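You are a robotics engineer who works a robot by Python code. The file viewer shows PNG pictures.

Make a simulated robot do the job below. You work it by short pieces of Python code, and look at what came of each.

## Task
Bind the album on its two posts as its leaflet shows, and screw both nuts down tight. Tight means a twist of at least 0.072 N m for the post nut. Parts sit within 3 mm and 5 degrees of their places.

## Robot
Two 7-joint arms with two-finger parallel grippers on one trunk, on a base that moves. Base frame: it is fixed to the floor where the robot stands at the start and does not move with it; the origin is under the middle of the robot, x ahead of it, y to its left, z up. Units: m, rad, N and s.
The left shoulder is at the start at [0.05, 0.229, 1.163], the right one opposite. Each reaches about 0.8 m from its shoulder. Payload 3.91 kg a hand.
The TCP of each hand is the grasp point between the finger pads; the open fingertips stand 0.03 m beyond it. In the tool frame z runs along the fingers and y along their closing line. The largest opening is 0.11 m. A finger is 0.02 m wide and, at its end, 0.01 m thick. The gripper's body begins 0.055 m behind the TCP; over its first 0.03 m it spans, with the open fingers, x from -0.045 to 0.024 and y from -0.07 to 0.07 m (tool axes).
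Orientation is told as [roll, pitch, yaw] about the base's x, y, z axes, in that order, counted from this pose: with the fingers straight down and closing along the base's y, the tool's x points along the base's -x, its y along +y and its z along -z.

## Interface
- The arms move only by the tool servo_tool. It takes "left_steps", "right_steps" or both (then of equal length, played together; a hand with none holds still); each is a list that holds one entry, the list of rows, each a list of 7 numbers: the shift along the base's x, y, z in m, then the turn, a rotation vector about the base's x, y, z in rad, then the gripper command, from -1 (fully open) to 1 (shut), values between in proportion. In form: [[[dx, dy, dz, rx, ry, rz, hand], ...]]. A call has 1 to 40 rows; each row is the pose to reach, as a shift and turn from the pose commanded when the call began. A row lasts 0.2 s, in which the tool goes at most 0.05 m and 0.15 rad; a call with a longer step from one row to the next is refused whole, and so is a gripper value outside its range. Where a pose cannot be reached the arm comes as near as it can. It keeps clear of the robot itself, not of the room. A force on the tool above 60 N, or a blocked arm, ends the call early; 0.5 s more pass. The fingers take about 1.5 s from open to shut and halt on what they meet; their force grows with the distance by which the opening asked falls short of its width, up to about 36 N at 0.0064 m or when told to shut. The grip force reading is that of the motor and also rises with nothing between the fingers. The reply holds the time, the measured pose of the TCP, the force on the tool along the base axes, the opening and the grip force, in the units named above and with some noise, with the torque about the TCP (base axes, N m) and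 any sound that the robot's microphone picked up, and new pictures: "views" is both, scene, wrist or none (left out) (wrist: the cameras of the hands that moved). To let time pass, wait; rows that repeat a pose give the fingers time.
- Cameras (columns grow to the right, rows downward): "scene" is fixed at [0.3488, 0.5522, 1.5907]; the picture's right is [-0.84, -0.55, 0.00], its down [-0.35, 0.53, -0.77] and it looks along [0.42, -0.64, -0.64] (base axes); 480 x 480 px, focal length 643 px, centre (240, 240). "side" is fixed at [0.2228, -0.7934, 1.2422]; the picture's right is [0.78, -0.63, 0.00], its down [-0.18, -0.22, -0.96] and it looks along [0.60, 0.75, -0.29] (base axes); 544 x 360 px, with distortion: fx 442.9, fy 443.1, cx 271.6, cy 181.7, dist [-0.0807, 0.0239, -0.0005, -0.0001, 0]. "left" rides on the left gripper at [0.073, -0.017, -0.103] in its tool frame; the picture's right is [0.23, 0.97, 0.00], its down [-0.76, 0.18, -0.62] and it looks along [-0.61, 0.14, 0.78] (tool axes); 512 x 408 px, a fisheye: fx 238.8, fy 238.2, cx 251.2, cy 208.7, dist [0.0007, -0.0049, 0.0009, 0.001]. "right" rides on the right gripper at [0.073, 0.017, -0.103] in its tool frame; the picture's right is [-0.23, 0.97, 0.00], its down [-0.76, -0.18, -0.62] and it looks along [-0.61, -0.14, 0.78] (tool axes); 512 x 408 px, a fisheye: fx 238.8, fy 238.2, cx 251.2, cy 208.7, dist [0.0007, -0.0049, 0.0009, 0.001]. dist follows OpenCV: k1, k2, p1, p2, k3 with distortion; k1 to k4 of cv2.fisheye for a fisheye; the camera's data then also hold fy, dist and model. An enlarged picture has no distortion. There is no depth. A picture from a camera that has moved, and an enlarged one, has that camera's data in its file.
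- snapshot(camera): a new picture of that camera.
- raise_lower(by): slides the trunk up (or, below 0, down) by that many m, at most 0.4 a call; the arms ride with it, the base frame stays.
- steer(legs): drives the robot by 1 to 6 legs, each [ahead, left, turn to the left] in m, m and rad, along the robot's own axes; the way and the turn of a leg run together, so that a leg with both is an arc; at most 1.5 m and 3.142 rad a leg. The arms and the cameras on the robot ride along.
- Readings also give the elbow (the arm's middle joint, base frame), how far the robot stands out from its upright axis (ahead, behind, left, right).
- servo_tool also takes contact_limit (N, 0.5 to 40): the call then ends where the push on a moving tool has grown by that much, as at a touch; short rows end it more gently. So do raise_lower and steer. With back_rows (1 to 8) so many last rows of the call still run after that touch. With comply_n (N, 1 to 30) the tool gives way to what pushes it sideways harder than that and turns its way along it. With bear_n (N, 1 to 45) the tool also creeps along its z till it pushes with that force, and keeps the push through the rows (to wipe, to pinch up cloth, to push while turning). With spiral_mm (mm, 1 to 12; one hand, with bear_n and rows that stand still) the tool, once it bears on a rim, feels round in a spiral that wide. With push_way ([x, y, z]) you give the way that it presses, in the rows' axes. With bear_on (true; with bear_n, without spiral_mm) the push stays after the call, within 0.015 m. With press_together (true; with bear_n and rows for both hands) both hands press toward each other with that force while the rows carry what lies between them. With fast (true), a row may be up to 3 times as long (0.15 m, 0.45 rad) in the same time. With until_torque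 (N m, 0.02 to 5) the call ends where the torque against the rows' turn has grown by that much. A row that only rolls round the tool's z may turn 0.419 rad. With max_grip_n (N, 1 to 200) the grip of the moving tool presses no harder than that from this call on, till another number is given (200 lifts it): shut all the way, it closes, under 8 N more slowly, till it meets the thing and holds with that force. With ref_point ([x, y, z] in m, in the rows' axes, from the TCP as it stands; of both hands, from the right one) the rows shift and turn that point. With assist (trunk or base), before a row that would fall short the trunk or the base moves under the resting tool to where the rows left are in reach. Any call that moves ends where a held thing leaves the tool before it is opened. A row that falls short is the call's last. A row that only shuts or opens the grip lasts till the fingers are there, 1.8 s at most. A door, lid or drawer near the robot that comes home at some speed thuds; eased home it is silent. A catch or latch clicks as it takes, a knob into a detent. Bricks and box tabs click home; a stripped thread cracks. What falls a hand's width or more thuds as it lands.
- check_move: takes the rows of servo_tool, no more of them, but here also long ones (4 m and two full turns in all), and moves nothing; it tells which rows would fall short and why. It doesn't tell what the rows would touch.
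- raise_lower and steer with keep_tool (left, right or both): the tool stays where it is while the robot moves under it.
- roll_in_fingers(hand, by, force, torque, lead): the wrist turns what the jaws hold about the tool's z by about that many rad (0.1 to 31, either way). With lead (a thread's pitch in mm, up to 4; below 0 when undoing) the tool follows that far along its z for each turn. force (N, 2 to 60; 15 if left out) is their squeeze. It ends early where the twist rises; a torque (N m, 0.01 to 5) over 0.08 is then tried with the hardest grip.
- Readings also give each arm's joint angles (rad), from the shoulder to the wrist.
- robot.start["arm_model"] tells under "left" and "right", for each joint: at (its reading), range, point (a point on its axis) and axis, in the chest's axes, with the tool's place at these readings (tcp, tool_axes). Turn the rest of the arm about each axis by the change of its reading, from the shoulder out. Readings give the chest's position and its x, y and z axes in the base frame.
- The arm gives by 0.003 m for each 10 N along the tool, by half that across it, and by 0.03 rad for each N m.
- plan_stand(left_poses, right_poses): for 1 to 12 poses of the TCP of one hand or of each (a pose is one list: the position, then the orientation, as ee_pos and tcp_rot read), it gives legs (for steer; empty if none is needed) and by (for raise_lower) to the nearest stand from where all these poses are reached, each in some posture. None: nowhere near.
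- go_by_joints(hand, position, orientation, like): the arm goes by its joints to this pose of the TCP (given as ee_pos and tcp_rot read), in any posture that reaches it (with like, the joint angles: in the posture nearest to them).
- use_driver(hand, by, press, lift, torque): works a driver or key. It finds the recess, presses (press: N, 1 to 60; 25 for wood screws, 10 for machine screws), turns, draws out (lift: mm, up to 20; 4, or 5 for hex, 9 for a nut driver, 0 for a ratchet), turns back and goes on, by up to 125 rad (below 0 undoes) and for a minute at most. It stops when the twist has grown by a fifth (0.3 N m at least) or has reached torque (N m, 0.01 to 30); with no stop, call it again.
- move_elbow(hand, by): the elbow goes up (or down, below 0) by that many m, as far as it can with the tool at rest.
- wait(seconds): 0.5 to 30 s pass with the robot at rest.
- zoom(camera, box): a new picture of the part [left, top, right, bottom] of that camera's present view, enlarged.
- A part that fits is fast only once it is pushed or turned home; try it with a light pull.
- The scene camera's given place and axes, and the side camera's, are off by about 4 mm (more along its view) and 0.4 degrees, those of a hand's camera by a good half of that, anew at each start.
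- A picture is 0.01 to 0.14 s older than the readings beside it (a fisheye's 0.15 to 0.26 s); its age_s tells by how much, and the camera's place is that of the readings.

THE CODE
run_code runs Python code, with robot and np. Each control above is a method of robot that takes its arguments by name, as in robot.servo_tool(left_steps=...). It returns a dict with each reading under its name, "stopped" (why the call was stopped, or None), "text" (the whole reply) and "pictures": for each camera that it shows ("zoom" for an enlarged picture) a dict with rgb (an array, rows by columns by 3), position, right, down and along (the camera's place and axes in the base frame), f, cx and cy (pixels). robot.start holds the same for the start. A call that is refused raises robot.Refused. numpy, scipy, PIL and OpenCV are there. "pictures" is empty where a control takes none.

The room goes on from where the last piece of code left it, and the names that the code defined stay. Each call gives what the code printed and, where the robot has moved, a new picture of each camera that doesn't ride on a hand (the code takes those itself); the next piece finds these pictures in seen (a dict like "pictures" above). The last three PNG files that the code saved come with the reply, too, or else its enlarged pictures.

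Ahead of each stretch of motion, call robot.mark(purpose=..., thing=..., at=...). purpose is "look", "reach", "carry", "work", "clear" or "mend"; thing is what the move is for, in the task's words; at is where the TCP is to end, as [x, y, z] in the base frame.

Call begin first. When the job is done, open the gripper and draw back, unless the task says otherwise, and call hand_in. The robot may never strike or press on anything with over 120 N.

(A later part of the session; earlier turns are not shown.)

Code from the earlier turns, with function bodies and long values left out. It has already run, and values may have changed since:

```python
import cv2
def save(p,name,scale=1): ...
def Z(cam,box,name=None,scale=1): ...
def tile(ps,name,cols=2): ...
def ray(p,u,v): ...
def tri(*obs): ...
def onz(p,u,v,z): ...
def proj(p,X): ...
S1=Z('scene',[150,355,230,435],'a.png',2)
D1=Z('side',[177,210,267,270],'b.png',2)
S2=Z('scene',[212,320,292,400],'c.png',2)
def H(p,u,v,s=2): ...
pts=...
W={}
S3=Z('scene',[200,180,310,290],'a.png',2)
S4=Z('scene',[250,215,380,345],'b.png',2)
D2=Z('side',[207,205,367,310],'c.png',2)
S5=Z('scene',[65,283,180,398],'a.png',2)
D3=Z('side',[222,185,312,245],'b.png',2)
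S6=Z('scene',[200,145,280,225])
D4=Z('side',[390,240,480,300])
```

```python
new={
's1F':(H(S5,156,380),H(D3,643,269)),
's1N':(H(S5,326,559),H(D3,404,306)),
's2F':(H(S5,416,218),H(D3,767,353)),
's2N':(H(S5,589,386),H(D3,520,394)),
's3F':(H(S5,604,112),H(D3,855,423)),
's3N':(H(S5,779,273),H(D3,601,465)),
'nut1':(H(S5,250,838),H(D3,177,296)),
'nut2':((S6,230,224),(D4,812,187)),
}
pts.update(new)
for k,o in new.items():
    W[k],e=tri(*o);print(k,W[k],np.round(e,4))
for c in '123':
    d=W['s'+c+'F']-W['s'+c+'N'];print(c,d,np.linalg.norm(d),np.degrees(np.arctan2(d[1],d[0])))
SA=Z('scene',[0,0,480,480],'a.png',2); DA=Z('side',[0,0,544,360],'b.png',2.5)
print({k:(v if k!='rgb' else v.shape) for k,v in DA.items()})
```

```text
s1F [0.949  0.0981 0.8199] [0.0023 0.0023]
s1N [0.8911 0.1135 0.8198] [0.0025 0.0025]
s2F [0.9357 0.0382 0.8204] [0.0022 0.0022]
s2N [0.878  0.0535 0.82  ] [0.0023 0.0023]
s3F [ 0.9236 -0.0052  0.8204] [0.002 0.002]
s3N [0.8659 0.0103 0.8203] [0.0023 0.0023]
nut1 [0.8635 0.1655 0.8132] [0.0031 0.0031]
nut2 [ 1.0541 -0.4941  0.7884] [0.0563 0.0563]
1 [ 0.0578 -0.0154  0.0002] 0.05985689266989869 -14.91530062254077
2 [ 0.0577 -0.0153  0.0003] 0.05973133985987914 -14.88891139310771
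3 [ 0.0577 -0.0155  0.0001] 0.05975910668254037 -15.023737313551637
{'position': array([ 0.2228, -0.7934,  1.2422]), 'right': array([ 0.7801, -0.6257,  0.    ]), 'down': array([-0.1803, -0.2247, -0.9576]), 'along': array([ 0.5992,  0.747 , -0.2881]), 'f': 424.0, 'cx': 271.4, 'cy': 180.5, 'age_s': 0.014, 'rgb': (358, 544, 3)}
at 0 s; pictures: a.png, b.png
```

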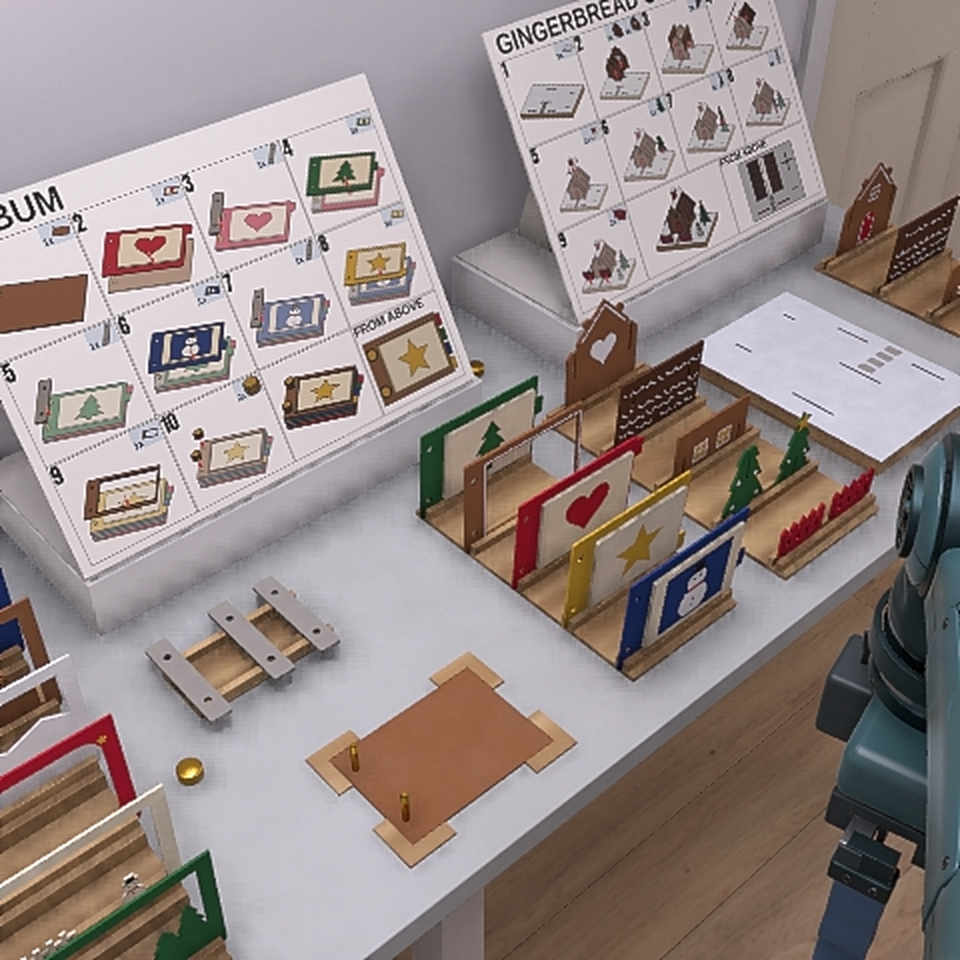

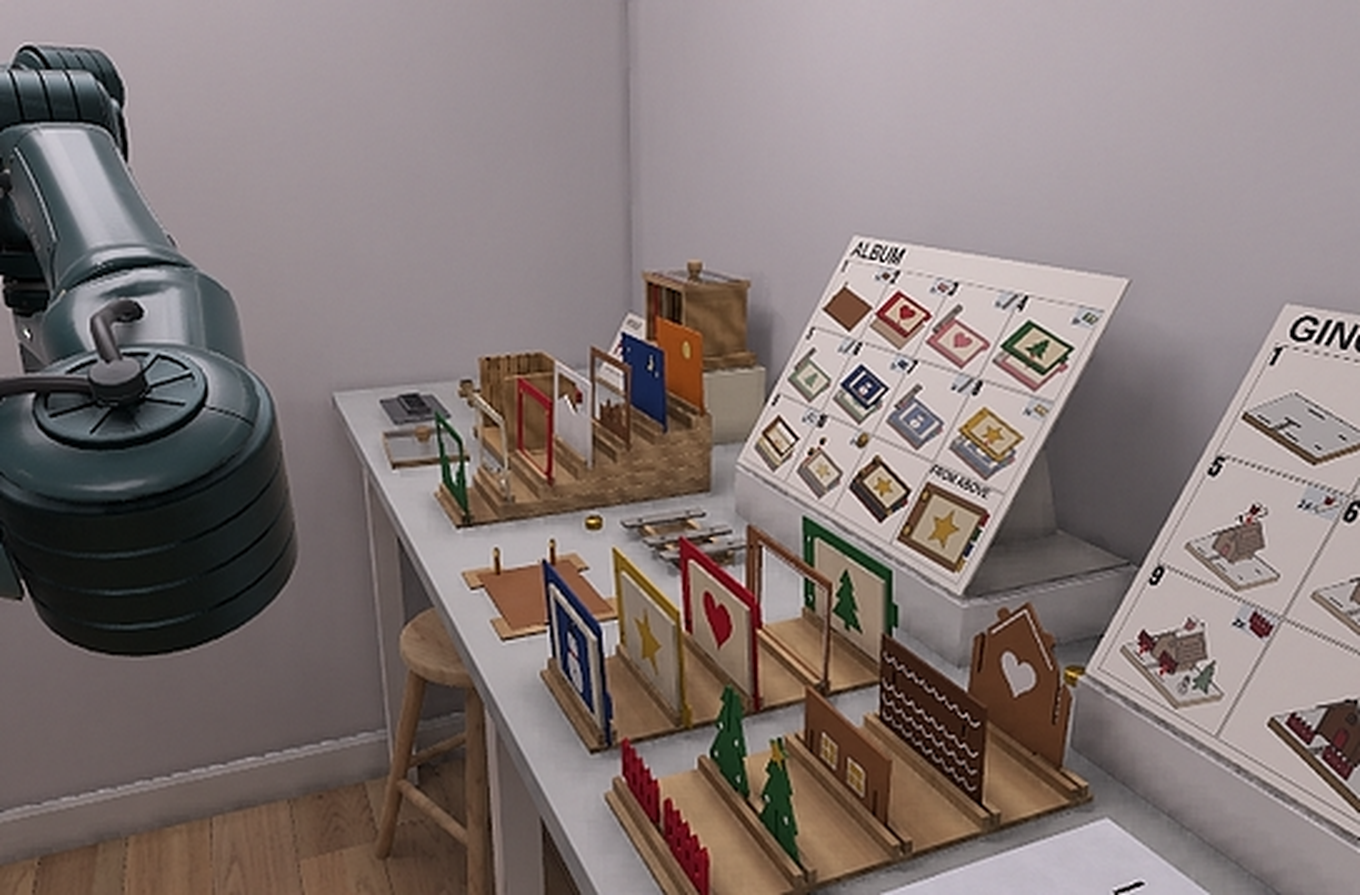

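```python
from scipy.spatial.transform import Rotation as Ro
new={'nut2':((S6,230,224),(D4,812-544,187)),
'leafTR':(H(SA,364,73),H(DA,1131,278,2.5)),
'leafBR':(H(SA,473,376),H(DA,961,595,2.5)),
'leafBL':(H(SA,86,579),H(DA,735,464,2.5)),
'ginTL':(H(SA,482,33),H(DA,1286,304,2.5)),
'ginBL':(H(SA,580,319),H(DA,1083,675,2.5)),
'gableTop':(H(SA,603,299),H(DA,1029,604,2.5)),
'greenArch':(H(SA,208,850),H(DA,461,443,2.5)),
'whiteArch':(H(SA,162,784),H(DA,503,421,2.5)),
'redArch':(H(SA,110,714),H(DA,552,400,2.5)),
'whiteArch2':(H(SA,68,654),H(DA,589,383,2.5)),
}
pts.update(new)
for k,o in new.items():
    W[k],e=tri(*o);print(k,W[k],np.round(e,4))
TH=np.radians(-15.0)
RT=Ro.from_euler('z',TH).as_matrix()
def T(X): return RT.T@np.array(X)
def B(X): return RT@np.array(X)
W['edge1']=onz(SA,350/2,958/2,0.801);W['edge2']=onz(SA,880/2,548/2,0.801)
W['ginBaseBack']=onz(SA,453/2,258/2,0.855)
W['stool']=onz(DA,440/2.5,645/2.5,0.45)
for k in W: print(k,T(W[k]))
```

```text
nut2 [ 0.9678 -0.3856  0.8178] [0.0007 0.0007]
leafTR [ 1.0616 -0.3428  1.1276] [0.0002 0.0002]
leafBR [ 0.9184 -0.3043  0.8699] [0.0007 0.0007]
leafBL [1.0255 0.1003 0.8656] [0. 0.]
ginTL [ 1.023  -0.4805  1.1278] [0.0015 0.0015]
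ginBL [ 0.8773 -0.4437  0.8715] [0.0026 0.0026]
gableTop [ 0.8399 -0.4162  0.9255] [0.0003 0.0003]
greenArch [0.7471 0.2535 0.9064] [0.0017 0.0017]
whiteArch [0.7942 0.2412 0.926 ] [0.0026 0.0026]
redArch [0.8507 0.2269 0.9438] [0.0035 0.0035]
whiteArch2 [0.8962 0.215  0.9606] [0.0018 0.0018]
postFar [0.7125 0.2886 0.8338]
postNear [0.6528 0.2885 0.8335]
cFL [0.7325 0.2986 0.8044]
cNL [0.6331 0.2984 0.8041]
cFR [0.7319 0.1587 0.8051]
cNR [0.6325 0.1586 0.8049]
jFL [0.7453 0.3117 0.8043]
jNL [0.62   0.3114 0.8038]
jNR [0.6197 0.1457 0.8046]
gTL [0.8875 0.073  0.9075]
gTR [ 0.8865 -0.0649  0.9089]
cTL [0.8307 0.073  0.9083]
cTR [ 0.8297 -0.0648  0.9096]
rTL [0.7646 0.0723 0.9073]
rTR [ 0.7632 -0.0656  0.9088]
yTL [0.7028 0.0722 0.9075]
yTR [ 0.702  -0.0655  0.9081]
bTL [0.6411 0.0721 0.9069]
bTR [ 0.6403 -0.0657  0.908 ]
gH1 [0.8874 0.0636 0.8887]
gH2 [0.8909 0.0639 0.8296]
rH1 [0.7642 0.0636 0.8884]
rH2 [0.7679 0.0637 0.8291]
yH1 [0.7025 0.0633 0.8881]
yH2 [0.7061 0.0635 0.8288]
cH1 [0.8291 0.0637 0.889 ]
rackNL [0.6329 0.0684 0.8077]
rackNR [ 0.6324 -0.0604  0.8085]
s1F [0.8912 0.3404 0.8199]
s1N [0.8314 0.3403 0.8198]
s2F [0.894  0.2791 0.8204]
s2N [0.8342 0.2789 0.82  ]
s3F [0.8935 0.234  0.8204]
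s3N [0.8337 0.234  0.8203]
nut1 [0.7912 0.3833 0.8132]
nut2 [ 1.0346 -0.122   0.8178]
leafTR [ 1.1142 -0.0564  1.1276]
leafBR [ 0.9659 -0.0562  0.8699]
leafBL [0.9646 0.3623 0.8656]
ginTL [ 1.1125 -0.1994  1.1278]
ginBL [ 0.9622 -0.2016  0.8715]
gableTop [ 0.919  -0.1847  0.9255]
greenArch [0.656  0.4382 0.9064]
whiteArch [0.7047 0.4386 0.926 ]
redArch [0.763  0.4393 0.9438]
whiteArch2 [0.81   0.4397 0.9606]
edge1 [0.5907 0.3851 0.801 ]
edge2 [ 0.5914 -0.2161  0.801 ]
ginBaseBack [ 1.1693 -0.2065  0.855 ]
stool [0.6913 0.8632 0.45  ]
at 0 s; pictures: none, as the robot has not moved
```

```python
L0=robot.snapshot(camera='left')['pictures']['left'];R0=robot.snapshot(camera='right')['pictures']['right']
print({k:(v if k!='rgb' else v.shape) for k,v in L0.items()})
save(L0,'a.png',2);save(R0,'b.png',2)
G1=Z('scene',[300,300,480,480],'c.png',2)
print(proj(SA,robot.start['left_ee_pos']),proj(SA,robot.start['right_ee_pos']))
```

```text
{'position': array([0.3144, 0.1384, 1.1867]), 'right': array([-0.2297,  0.9733, -0.0002]), 'down': array([0.7612, 0.1798, 0.6232]), 'along': array([ 0.6066,  0.143 , -0.7821]), 'f': 238.8, 'cx': 251.2, 'cy': 208.7, 'fy': 238.2, 'dist': array([ 0.0007, -0.0049,  0.0009,  0.001 ]), 'model': 'fisheye', 'age_s': 0.221, 'rgb': (408, 512, 3)}
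[440.1595 417.5308] [574.9571 281.025 ]
at 0 s; pictures: a.png, b.png, c.png
```

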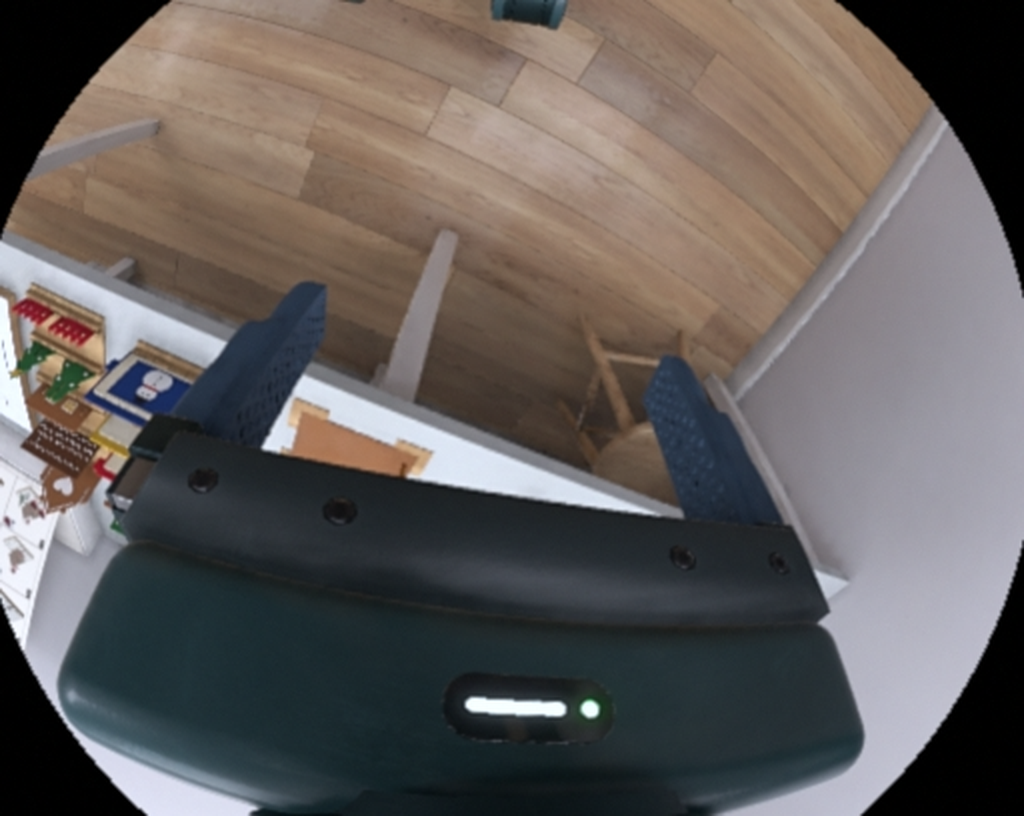

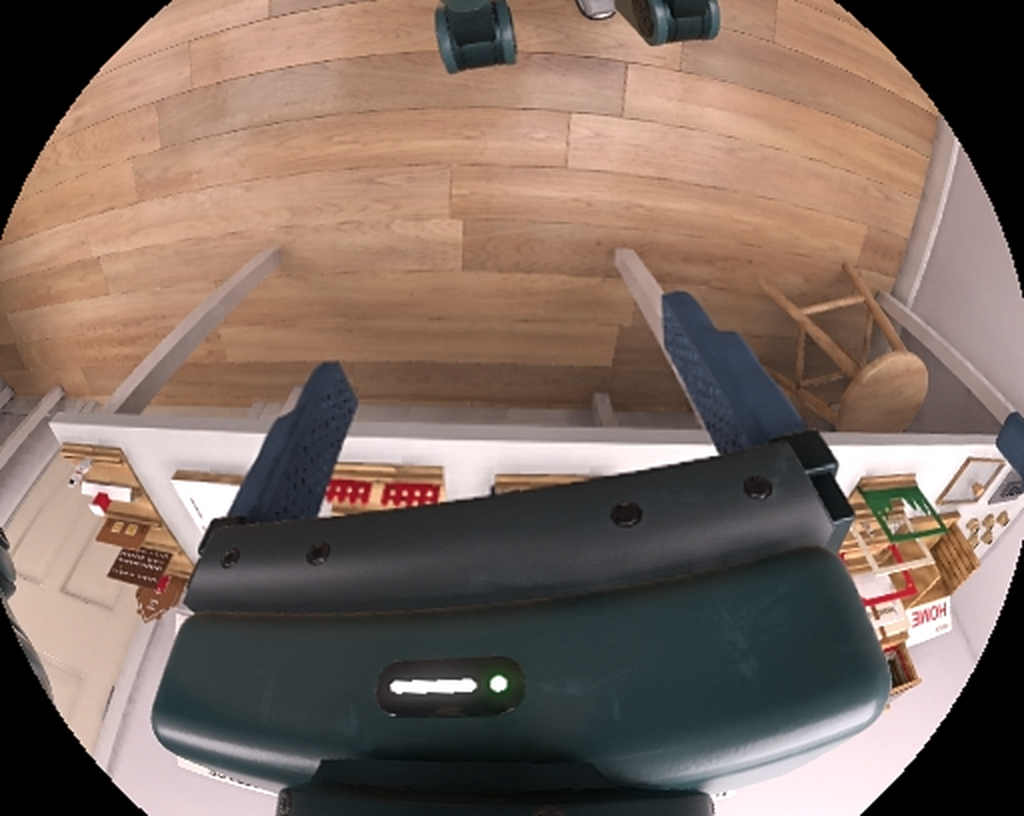

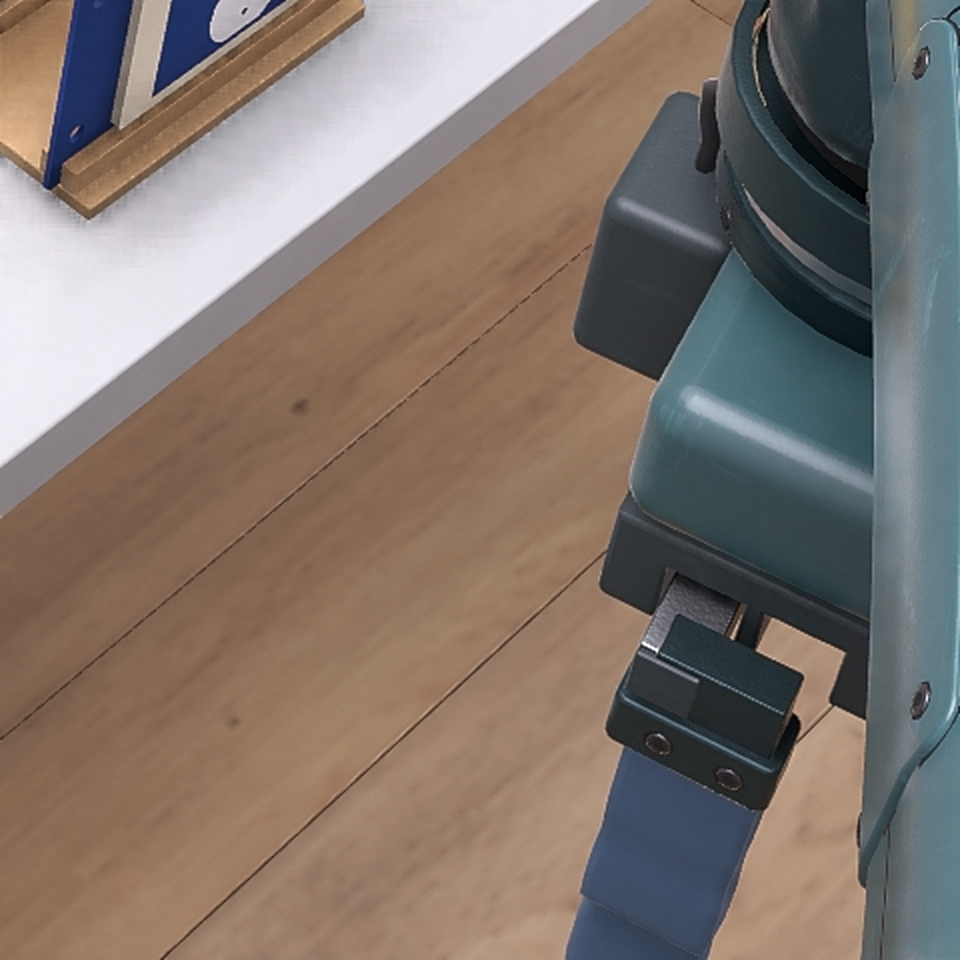

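```python
def fray(p,u,v):
    K=np.array([[p['f'],0,p['cx']],[0,p['fy'],p['cy']],[0,0,1]])
    xy=cv2.fisheye.undistortPoints(np.array([[[u,v]]],float),K,np.array(p['dist'],float))[0,0]
    d=p['along']+p['right']*xy[0]+p['down']*xy[1]
    return np.array(p['position'],float),d/np.linalg.norm(d)
_ray=ray
def ray(p,u,v):
    if p.get('model')=='fisheye': return fray(p,u,v)
    d=np.array(p['along'])+np.array(p['right'])*(u-p['cx'])/p['f']+np.array(p['down'])*(v-p['cy'])/p.get('fy',p['f'])
    return np.array(p['position'],float),d/np.linalg.norm(d)
R0T=np.diag([-1.,1,-1])
def Rtool(rpy): return Ro.from_euler('xyz',rpy).as_matrix()@R0T
def rpy_of(R): return Ro.from_matrix(R@R0T).as_euler('xyz')
def pose(r,h): return np.array(r[h+'_ee_pos'],float),Rtool(r[h+'_tcp_rot'])
def onplane(p,u,v,P,n):
    o,d=ray(p,u,v);return o+d*((np.array(P)-o)@n)/(d@n)
pl,Rl=pose(robot.start,'left')
for nm,u,v,x in [('bodyL',60,690,.022),('bodyR',863,745,.022),('railL',175,433,.022),('railR',790,527,.022),('railL2',122,530,.024),('railR2',829,612,.024),('tipL',324,286,.006),('tipR',664,357,.006)]:
    X=onplane(L0,u/2,v/2,pl+Rl[:,0]*x,Rl[:,0]);print(nm,Rl.T@(X-pl))
for nm,u,v,y in [('tipL',324,286,-.055),('tipL2',325,327,-.055),('tipR',664,357,.055),('tipR2',646,400,.055)]:
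    X=onplane(L0,u/2,v/2,pl+Rl[:,1]*y,Rl[:,1]);print(nm,Rl.T@(X-pl))
for nm,u,v in [('wheel',480,68),('wheel2',690,42),('leg',625,252),('leg2',275,250)]:
    X=onz(R0,u/2,v/2,0.04 if 'wheel' in nm else 0);print(nm,X,T(X))
for nm,u,v,y in [('motor1',575,335,.02),('motor2',607,205,.02),('body1',633,495,.05),('body2',665,390,.05),('rail',600,585,.05),('car',608,730,.07)]:
    X=onplane(G1,u/2,v/2,pl+Rl[:,1]*y,Rl[:,1]);print(nm,Rl.T@(X-pl))
tile([Z('left',[90,130,190,230]),Z('left',[300,165,400,265])],'a.png')
Z('side',[0,0,200,280],'b.png',2)
```

```text
bodyL [ 0.022  -0.0539 -0.0978]
bodyR [ 0.022   0.0492 -0.0982]
railL [ 0.022  -0.057  -0.0553]
railR [ 0.022   0.0516 -0.0541]
railL2 [ 0.024  -0.0542 -0.0757]
railR2 [ 0.024   0.0494 -0.0746]
tipL [ 0.006  -0.06    0.0352]
tipR [0.006  0.0561 0.0342]
tipL [ 0.0137 -0.055   0.0193]
tipL2 [-0.0014 -0.055   0.0222]
tipR [0.007  0.055  0.0321]
tipR2 [-0.0104  0.055   0.0302]
wheel [ 0.1699 -0.1622  0.04  ] [ 0.2061 -0.1127  0.04  ]
wheel2 [0.1736 0.3121 0.04  ] [0.0869 0.3464 0.04  ]
leg [0.6904 0.0867 0.    ] [0.6444 0.2625 0.    ]
leg2 [ 0.45   -0.8036  0.    ] [ 0.6426 -0.6597  0.    ]
motor1 [-0.0367  0.02   -0.0741]
motor2 [-0.037  0.02  -0.105]
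body1 [-0.0166  0.05   -0.0806]
body2 [-0.0164  0.05   -0.1056]
rail [-0.0176  0.05   -0.0572]
car [-0.0075  0.07   -0.0518]
at 0 s; pictures: a.png, b.png
```

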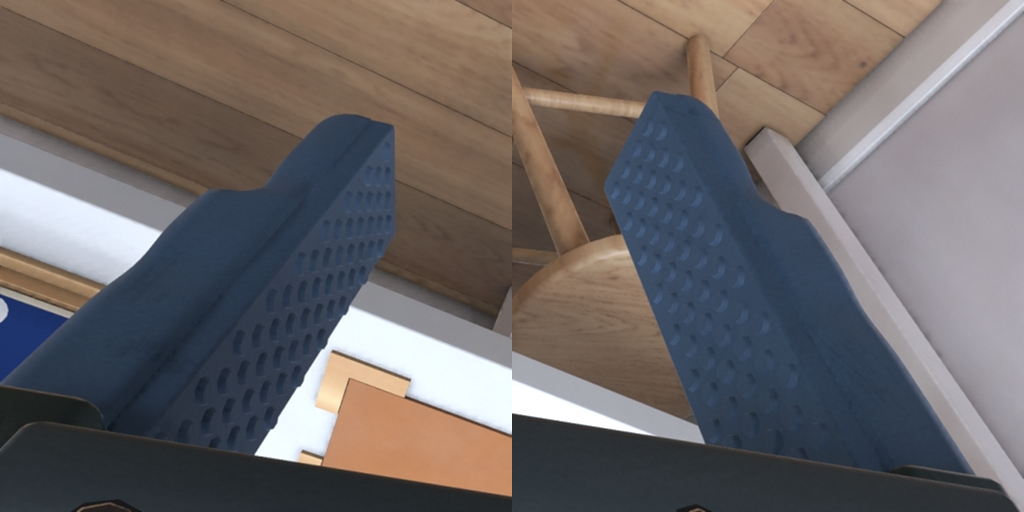

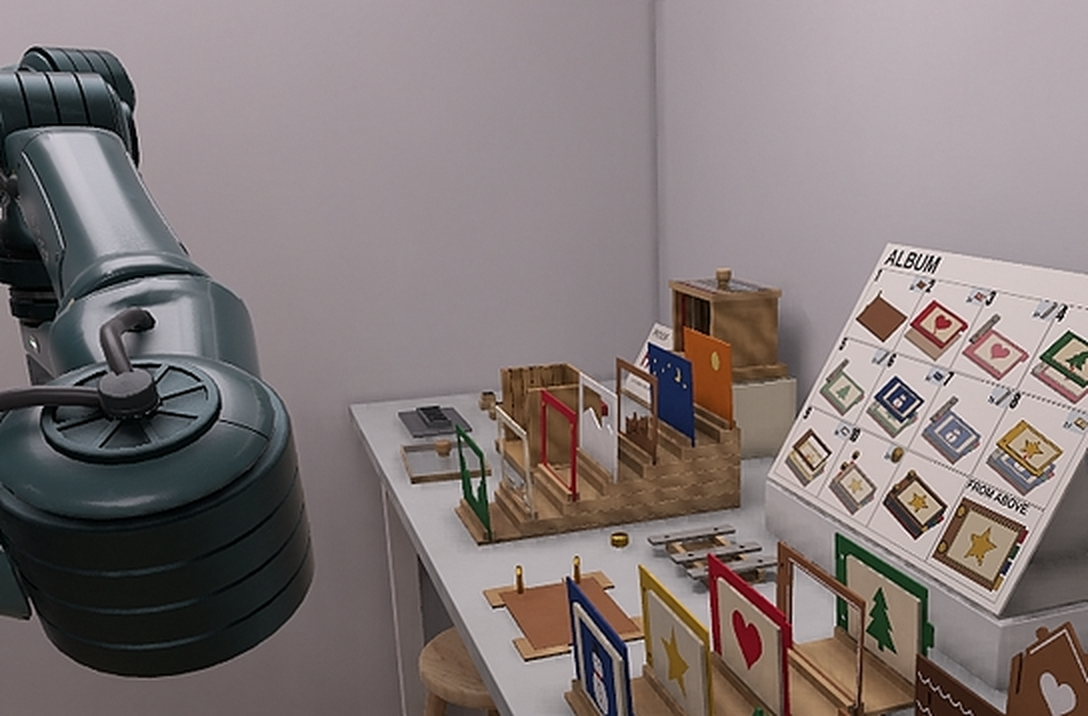

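```python
from scipy.optimize import least_squares
AM=robot.start['arm_model']
def fk(h,q,allp=False):
    m=AM[h];R=np.eye(3);t=np.zeros(3);P=[]
    for i in range(7):
        p=np.array(m['point'][i]);a=np.array(m['axis'][i]);a=a/np.linalg.norm(a)
        P.append(R@p+t)
        Ri=Ro.from_rotvec(a*(q[i]-m['at'][i])).as_matrix()
        t=t+R@(p-Ri@p);R=R@Ri
    X=R@np.array(m['tcp'])+t;Rt=R@np.array(m['tool_axes']).T
    return (X,Rt,P) if allp else (X,Rt)
def ik(h,X,R,q0):
    rg=np.array(AM[h]['range'])
    def f(q):
        x,r=fk(h,q)
        return np.r_[(x-X)*10,Ro.from_matrix(r@R.T).as_rotvec()*2,(q-q0)*0.01]
    s=least_squares(f,np.clip(q0,rg[:,0]+.02,rg[:,1]-.02),bounds=(rg[:,0]+.01,rg[:,1]-.01))
    x,r=fk(h,s.x)
    return s.x,np.linalg.norm(x-X),np.linalg.norm(Ro.from_matrix(r@R.T).as_rotvec())
def frame(z,x):
    z=np.array(z,float);z/=np.linalg.norm(z);x=np.array(x,float);x=x-z*(x@z);x/=np.linalg.norm(x)
    return np.c_[x,np.cross(z,x),z]
def az(d): return np.array([np.cos(np.radians(d)),np.sin(np.radians(d)),0])
DN=np.array([0,0,-1.])
def seqtest(h,seq,st):
    q=np.array(AM[h]['at']);X0,Rp=fk(h,q)
    for nm,X,R in seq:
        X=np.array(X)-st;rv=Ro.from_matrix(R@Rp.T).as_rotvec();worst=0
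        for s in np.linspace(0,1,7)[1:]:
            q,e,er=ik(h,X0+(X-X0)*s,Ro.from_rotvec(rv*s).as_matrix()@Rp,q);worst=max(worst,e)
        P=fk(h,q,True)[2]
        print(h,nm,np.round(q,2),'err %.4f'%worst,'elbow',np.round(P[3]+st,2));X0,Rp=X,R
psi=105
a_=az(psi-90);b_=-az(psi)
Hc=np.array([0.69,0.10,1.02])
seqR=[('pre',[.764,-.02,.97],frame(DN,[0,1,0])),('red',[.764,-.02,.913],frame(DN,[0,1,0])),('lift',[.76,-.02,1.03],frame(DN,[0,1,0])),
('ho',Hc-.025*a_+.055*b_,frame(az(psi),a_)),('pre',[.887,-.02,1.0],frame(DN,[0,1,0])),('green',[.887,-.02,.913],frame(DN,[0,1,0])),('blue',[.641,-.02,.913],frame(DN,[0,1,0])),('nut2',[1.035,-.122,.835],frame(DN,[1,0,0]))]
seqL=[('ho',Hc+.04*a_+[0,0,.025],frame(DN,-a_)),('place',[.683,.26,.84],frame(DN,[0,-1,0])),('s3',[.863,.234,.843],frame(DN,[0,-1,0])),('s1',[.863,.34,.843],frame(DN,[0,-1,0])),('nut1',[.791,.383,.835],frame(DN,[0,-1,0]))]
for st in [np.array([.30,.14,1.164]),np.array([.33,.14,1.164])]:
    print(st);seqtest('right',seqR,st);seqtest('left',seqL,st)
def P6(X,R): return [float(v) for v in np.r_[B(X),rpy_of(RT@R)]]
print(robot.plan_stand(left_poses=[P6(X,R) for n,X,R in seqL],right_poses=[P6(X,R) for n,X,R in seqR[:-1]])['text'])
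print(robot.plan_stand(right_poses=[P6(X,R) for n,X,R in seqR[-1:]])['text'])
print(robot.plan_stand(left_poses=[P6(X,R) for n,X,R in seqR[-1:]])['text'])
```

```text
[0.3   0.14  1.164]
right pre [ 1.26  0.65 -1.17  1.76 -1.78  1.81 -0.54] err 0.0000 elbow [ 0.6  -0.26  1.09]
right red [ 1.17  0.65 -1.23  1.74 -1.87  1.71 -0.56] err 0.0000 elbow [ 0.59 -0.26  1.07]
right lift [ 1.36  0.63 -1.12  1.76 -1.68  1.92 -0.5 ] err 0.0000 elbow [ 0.61 -0.26  1.12]
right ho [ 0.59  0.84 -0.73  1.81 -0.63  1.18  0.14] err 0.0000 elbow [ 0.48 -0.31  0.99]
right pre [ 1.48  0.39 -1.31  1.09 -1.75  1.74 -0.9 ] err 0.0000 elbow [ 0.64 -0.19  1.14]
right green [ 1.35  0.39 -1.35  1.07 -1.81  1.59 -0.91] err 0.0000 elbow [ 0.64 -0.19  1.1 ]
right blue [ 1.18  0.84 -1.37  2.23 -1.83  1.65 -0.22] err 0.0000 elbow [ 0.56 -0.31  1.08]
right nut2 [ 1.33  0.11 -1.25  0.13 -1.91  1.16  0.02] err 0.0498 elbow [ 0.65 -0.1   1.1 ]
left ho [ 1.84  0.16 -1.67  1.55 -1.31  1.53 -1.51] err 0.0000 elbow [0.65 0.4  1.24]
left place [ 1.56  0.59 -2.01  1.95 -1.76  1.16 -0.17] err 0.0000 elbow [0.62 0.53 1.15]
left s3 [ 1.47  0.25 -1.87  1.06 -1.49  1.24 -0.76] err 0.0000 elbow [0.65 0.43 1.13]
left s1 [ 1.49  0.5  -1.89  1.17 -1.5   1.22 -0.9 ] err 0.0000 elbow [0.63 0.5  1.14]
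left nut1 [ 1.52  0.76 -1.95  1.56 -1.6   1.16 -0.76] err 0.0000 elbow [0.59 0.57 1.15]
[0.33  0.14  1.164]
right pre [ 1.24  0.7  -1.17  1.89 -1.76  1.82 -0.45] err 0.0000 elbow [ 0.62 -0.27  1.09]
right red [ 1.14  0.7  -1.23  1.87 -1.87  1.71 -0.48] err 0.0000 elbow [ 0.61 -0.27  1.07]
right lift [ 1.35  0.68 -1.11  1.89 -1.64  1.93 -0.42] err 0.0000 elbow [ 0.63 -0.27  1.12]
right ho [ 0.54  0.93 -0.76  1.92 -0.58  1.11  0.1 ] err 0.0000 elbow [ 0.49 -0.33  1.  ]
right pre [ 1.45  0.47 -1.29  1.28 -1.74  1.76 -0.79] err 0.0000 elbow [ 0.66 -0.21  1.14]
right green [ 1.32  0.47 -1.34  1.27 -1.82  1.61 -0.81] err 0.0000 elbow [ 0.66 -0.21  1.1 ]
right blue [ 1.15  0.87 -1.37  2.33 -1.85  1.67 -0.15] err 0.0000 elbow [ 0.58 -0.31  1.08]
right nut2 [ 1.33  0.11 -1.3   0.13 -1.85  1.22  0.02] err 0.0327 elbow [ 0.68 -0.1   1.1 ]
left ho [ 1.85  0.18 -1.66  1.67 -1.3   1.51 -1.42] err 0.0000 elbow [0.68 0.41 1.25]
left place [ 1.56  0.61 -2.03  2.06 -1.81  1.16 -0.07] err 0.0000 elbow [0.64 0.53 1.15]
left s3 [ 1.5   0.32 -1.9   1.25 -1.53  1.22 -0.64] err 0.0000 elbow [0.68 0.45 1.14]
left s1 [ 1.52  0.57 -1.92  1.35 -1.53  1.19 -0.79] err 0.0000 elbow [0.65 0.52 1.14]
left nut1 [ 1.54  0.82 -1.98  1.69 -1.65  1.15 -0.68] err 0.0000 elbow [0.6  0.58 1.15]
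legs: [[0.375, -0.15, 0.0]]
by: -0.1
legs: [[0.375, -0.075, 0.0], [0.0, 0.0, 0.262]]
by: -0.1
legs: [[0.3, -0.3, 0.0], [0.0, 0.0, -1.047]]
by: 0.0
at 0 s; pictures: scene, side
```

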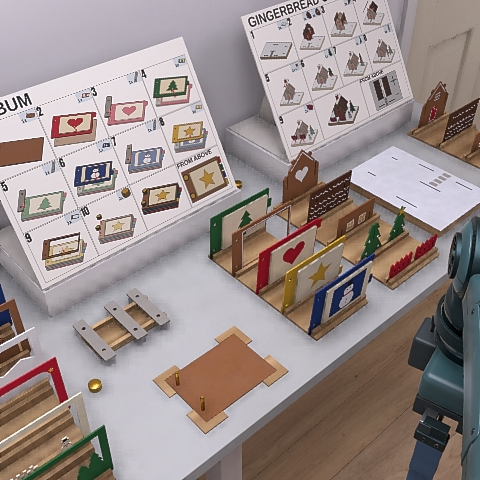

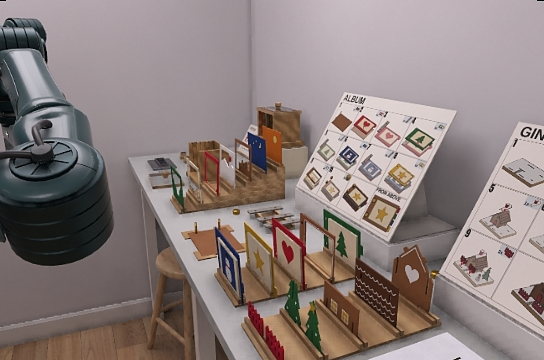

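```python
robot.mark(purpose='reach',thing='red heart page',at=[float(v) for v in B([0.63,-0.01,1.055])])
r=robot.steer(legs=[[0.327,0.085,-0.26]]);print(r['text'])
last=r
print(T(r['chest position']),T(r['left_ee_pos']),T(r['right_ee_pos']))
L1=robot.snapshot(camera='left')['pictures']['left'];rr=robot.snapshot(camera='right');R1=rr['pictures']['right'];print(rr.keys())
save(L1,'a.png',2);save(R1,'b.png',2)
```

```text
time: 2.5
left_ee_pos: [0.7455, 0.0922, 1.0862]
left_tcp_rot: [0.0, -0.001, -0.257]
left_ft_force: [-0.6, 0.1, -0.7]
left_wrist_torque: [-0.01, 0.03, -0.03]
left_grip_width: 0.1099
left_grip_force: 0.0
left_joint angles: [1.923, 0.773, -1.609, 2.004, -1.255, 1.655, -1.901]
left_elbow: [0.7087, 0.39, 1.2426]
right_ee_pos: [0.6058, -0.1805, 1.0535]
right_tcp_rot: [0.0, 0.001, -0.262]
right_ft_force: [-0.7, -0.1, -1.0]
right_wrist_torque: [0.03, -0.02, 0.01]
right_grip_width: 0.11
right_grip_force: 0.1
right_joint angles: [1.384, 0.723, -1.054, 2.265, -1.422, 1.96, -1.604]
right_elbow: [0.5061, -0.4406, 1.1269]
trunk travel left (down, up): [-0.383, 0.12]
robot x, y, heading: [0.3305, 0.0427, -0.255]
stands out: [0.432, 0.295, 0.49, 0.49]
chest position: [0.3323, 0.0421, 1.1636]
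chest axes: [[0.9666, -0.2561, -0.0002], [0.2561, 0.9666, 0.0], [0.0002, -0.0001, 1.0]]
[0.3101 0.1267 1.1636] [0.6962 0.282  1.0862] [ 0.6319 -0.0176  1.0535]
dict_keys(['stopped', 'text', 'taken', 'pictures'])
at 3 s; pictures: scene, side, a.png, b.png
```

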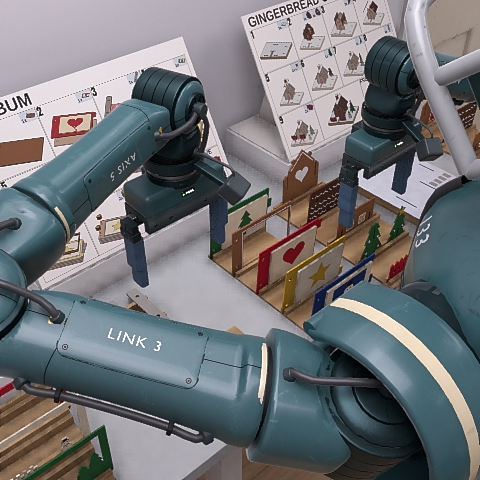

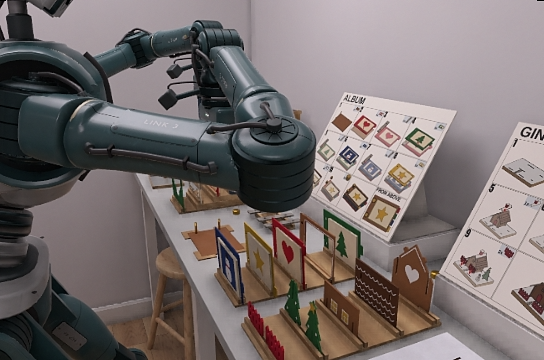

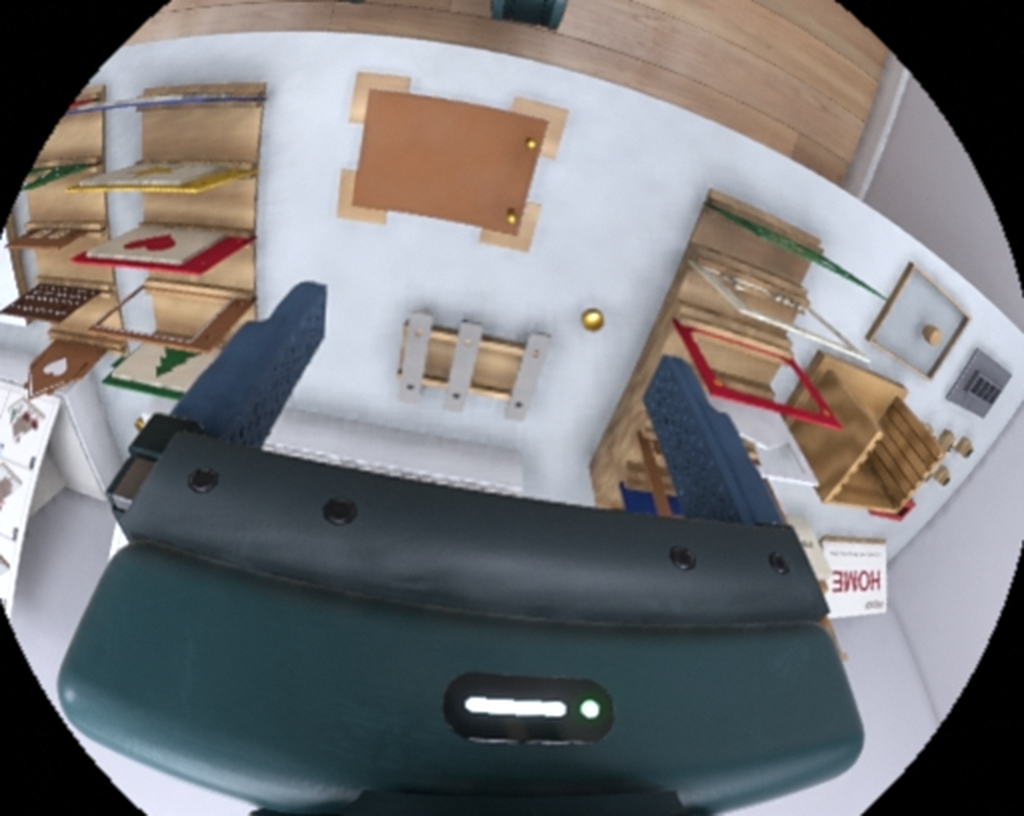

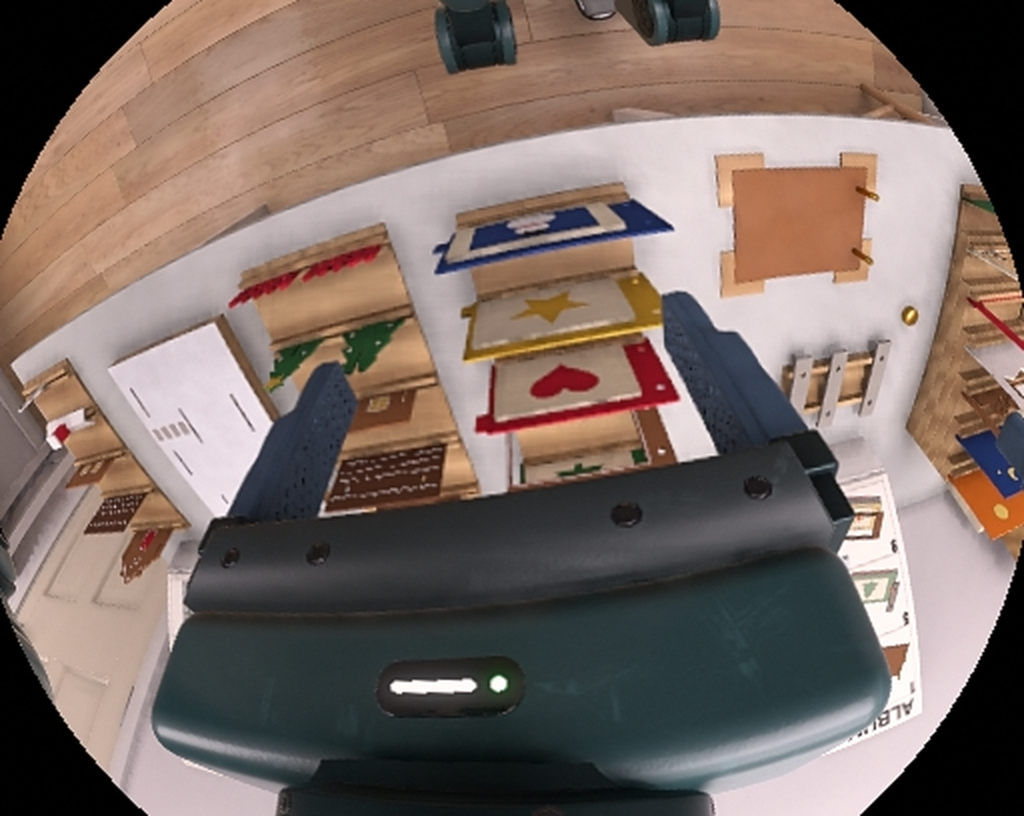

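```python
for h in ['left','right']:
    for i in range(4):
        p=robot.snapshot(camera=h)['pictures'][h];print(h,p['position'],p['along'],p['right'])
LA=Z('left',[160,15,300,135],'a.png',2)
LB=Z('left',[185,125,315,225],'b.png',2)
RA=Z('right',[345,65,465,160],'c.png',2)
print({k:(v if k!='rgb' else v.shape) for k,v in LA.items()})
```

```text
left [0.6717 0.0962 1.1863] [ 0.6235 -0.0184 -0.7817] [ 0.0291  0.9996 -0.0002]
left [0.6717 0.0962 1.1863] [ 0.6235 -0.0184 -0.7817] [ 0.0291  0.9996 -0.0002]
left [0.6717 0.0962 1.1863] [ 0.6235 -0.0184 -0.7817] [ 0.0291  0.9996 -0.0002]
left [0.6717 0.0962 1.1863] [ 0.6235 -0.0184 -0.7817] [ 0.0291  0.9996 -0.0002]
right [ 0.5404 -0.1456  1.1571] [ 0.5502 -0.2928 -0.7821] [0.47   0.8827 0.0002]
right [ 0.5404 -0.1456  1.1571] [ 0.5502 -0.2928 -0.7821] [0.47   0.8827 0.0002]
right [ 0.5404 -0.1456  1.1571] [ 0.5502 -0.2928 -0.7821] [0.47   0.8827 0.0002]
right [ 0.5404 -0.1456  1.1571] [ 0.5502 -0.2928 -0.7821] [0.47   0.8827 0.0002]
{'position': array([0.6717, 0.0962, 1.1863]), 'right': array([ 0.0291,  0.9996, -0.0002]), 'down': array([ 0.7813, -0.0227,  0.6237]), 'along': array([ 0.6235, -0.0184, -0.7817]), 'f': 624.3, 'cx': 338.1, 'cy': 712.0, 'age_s': 0.222, 'rgb': (512, 512, 3)}
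at 3 s; pictures: a.png, b.png, c.png
```

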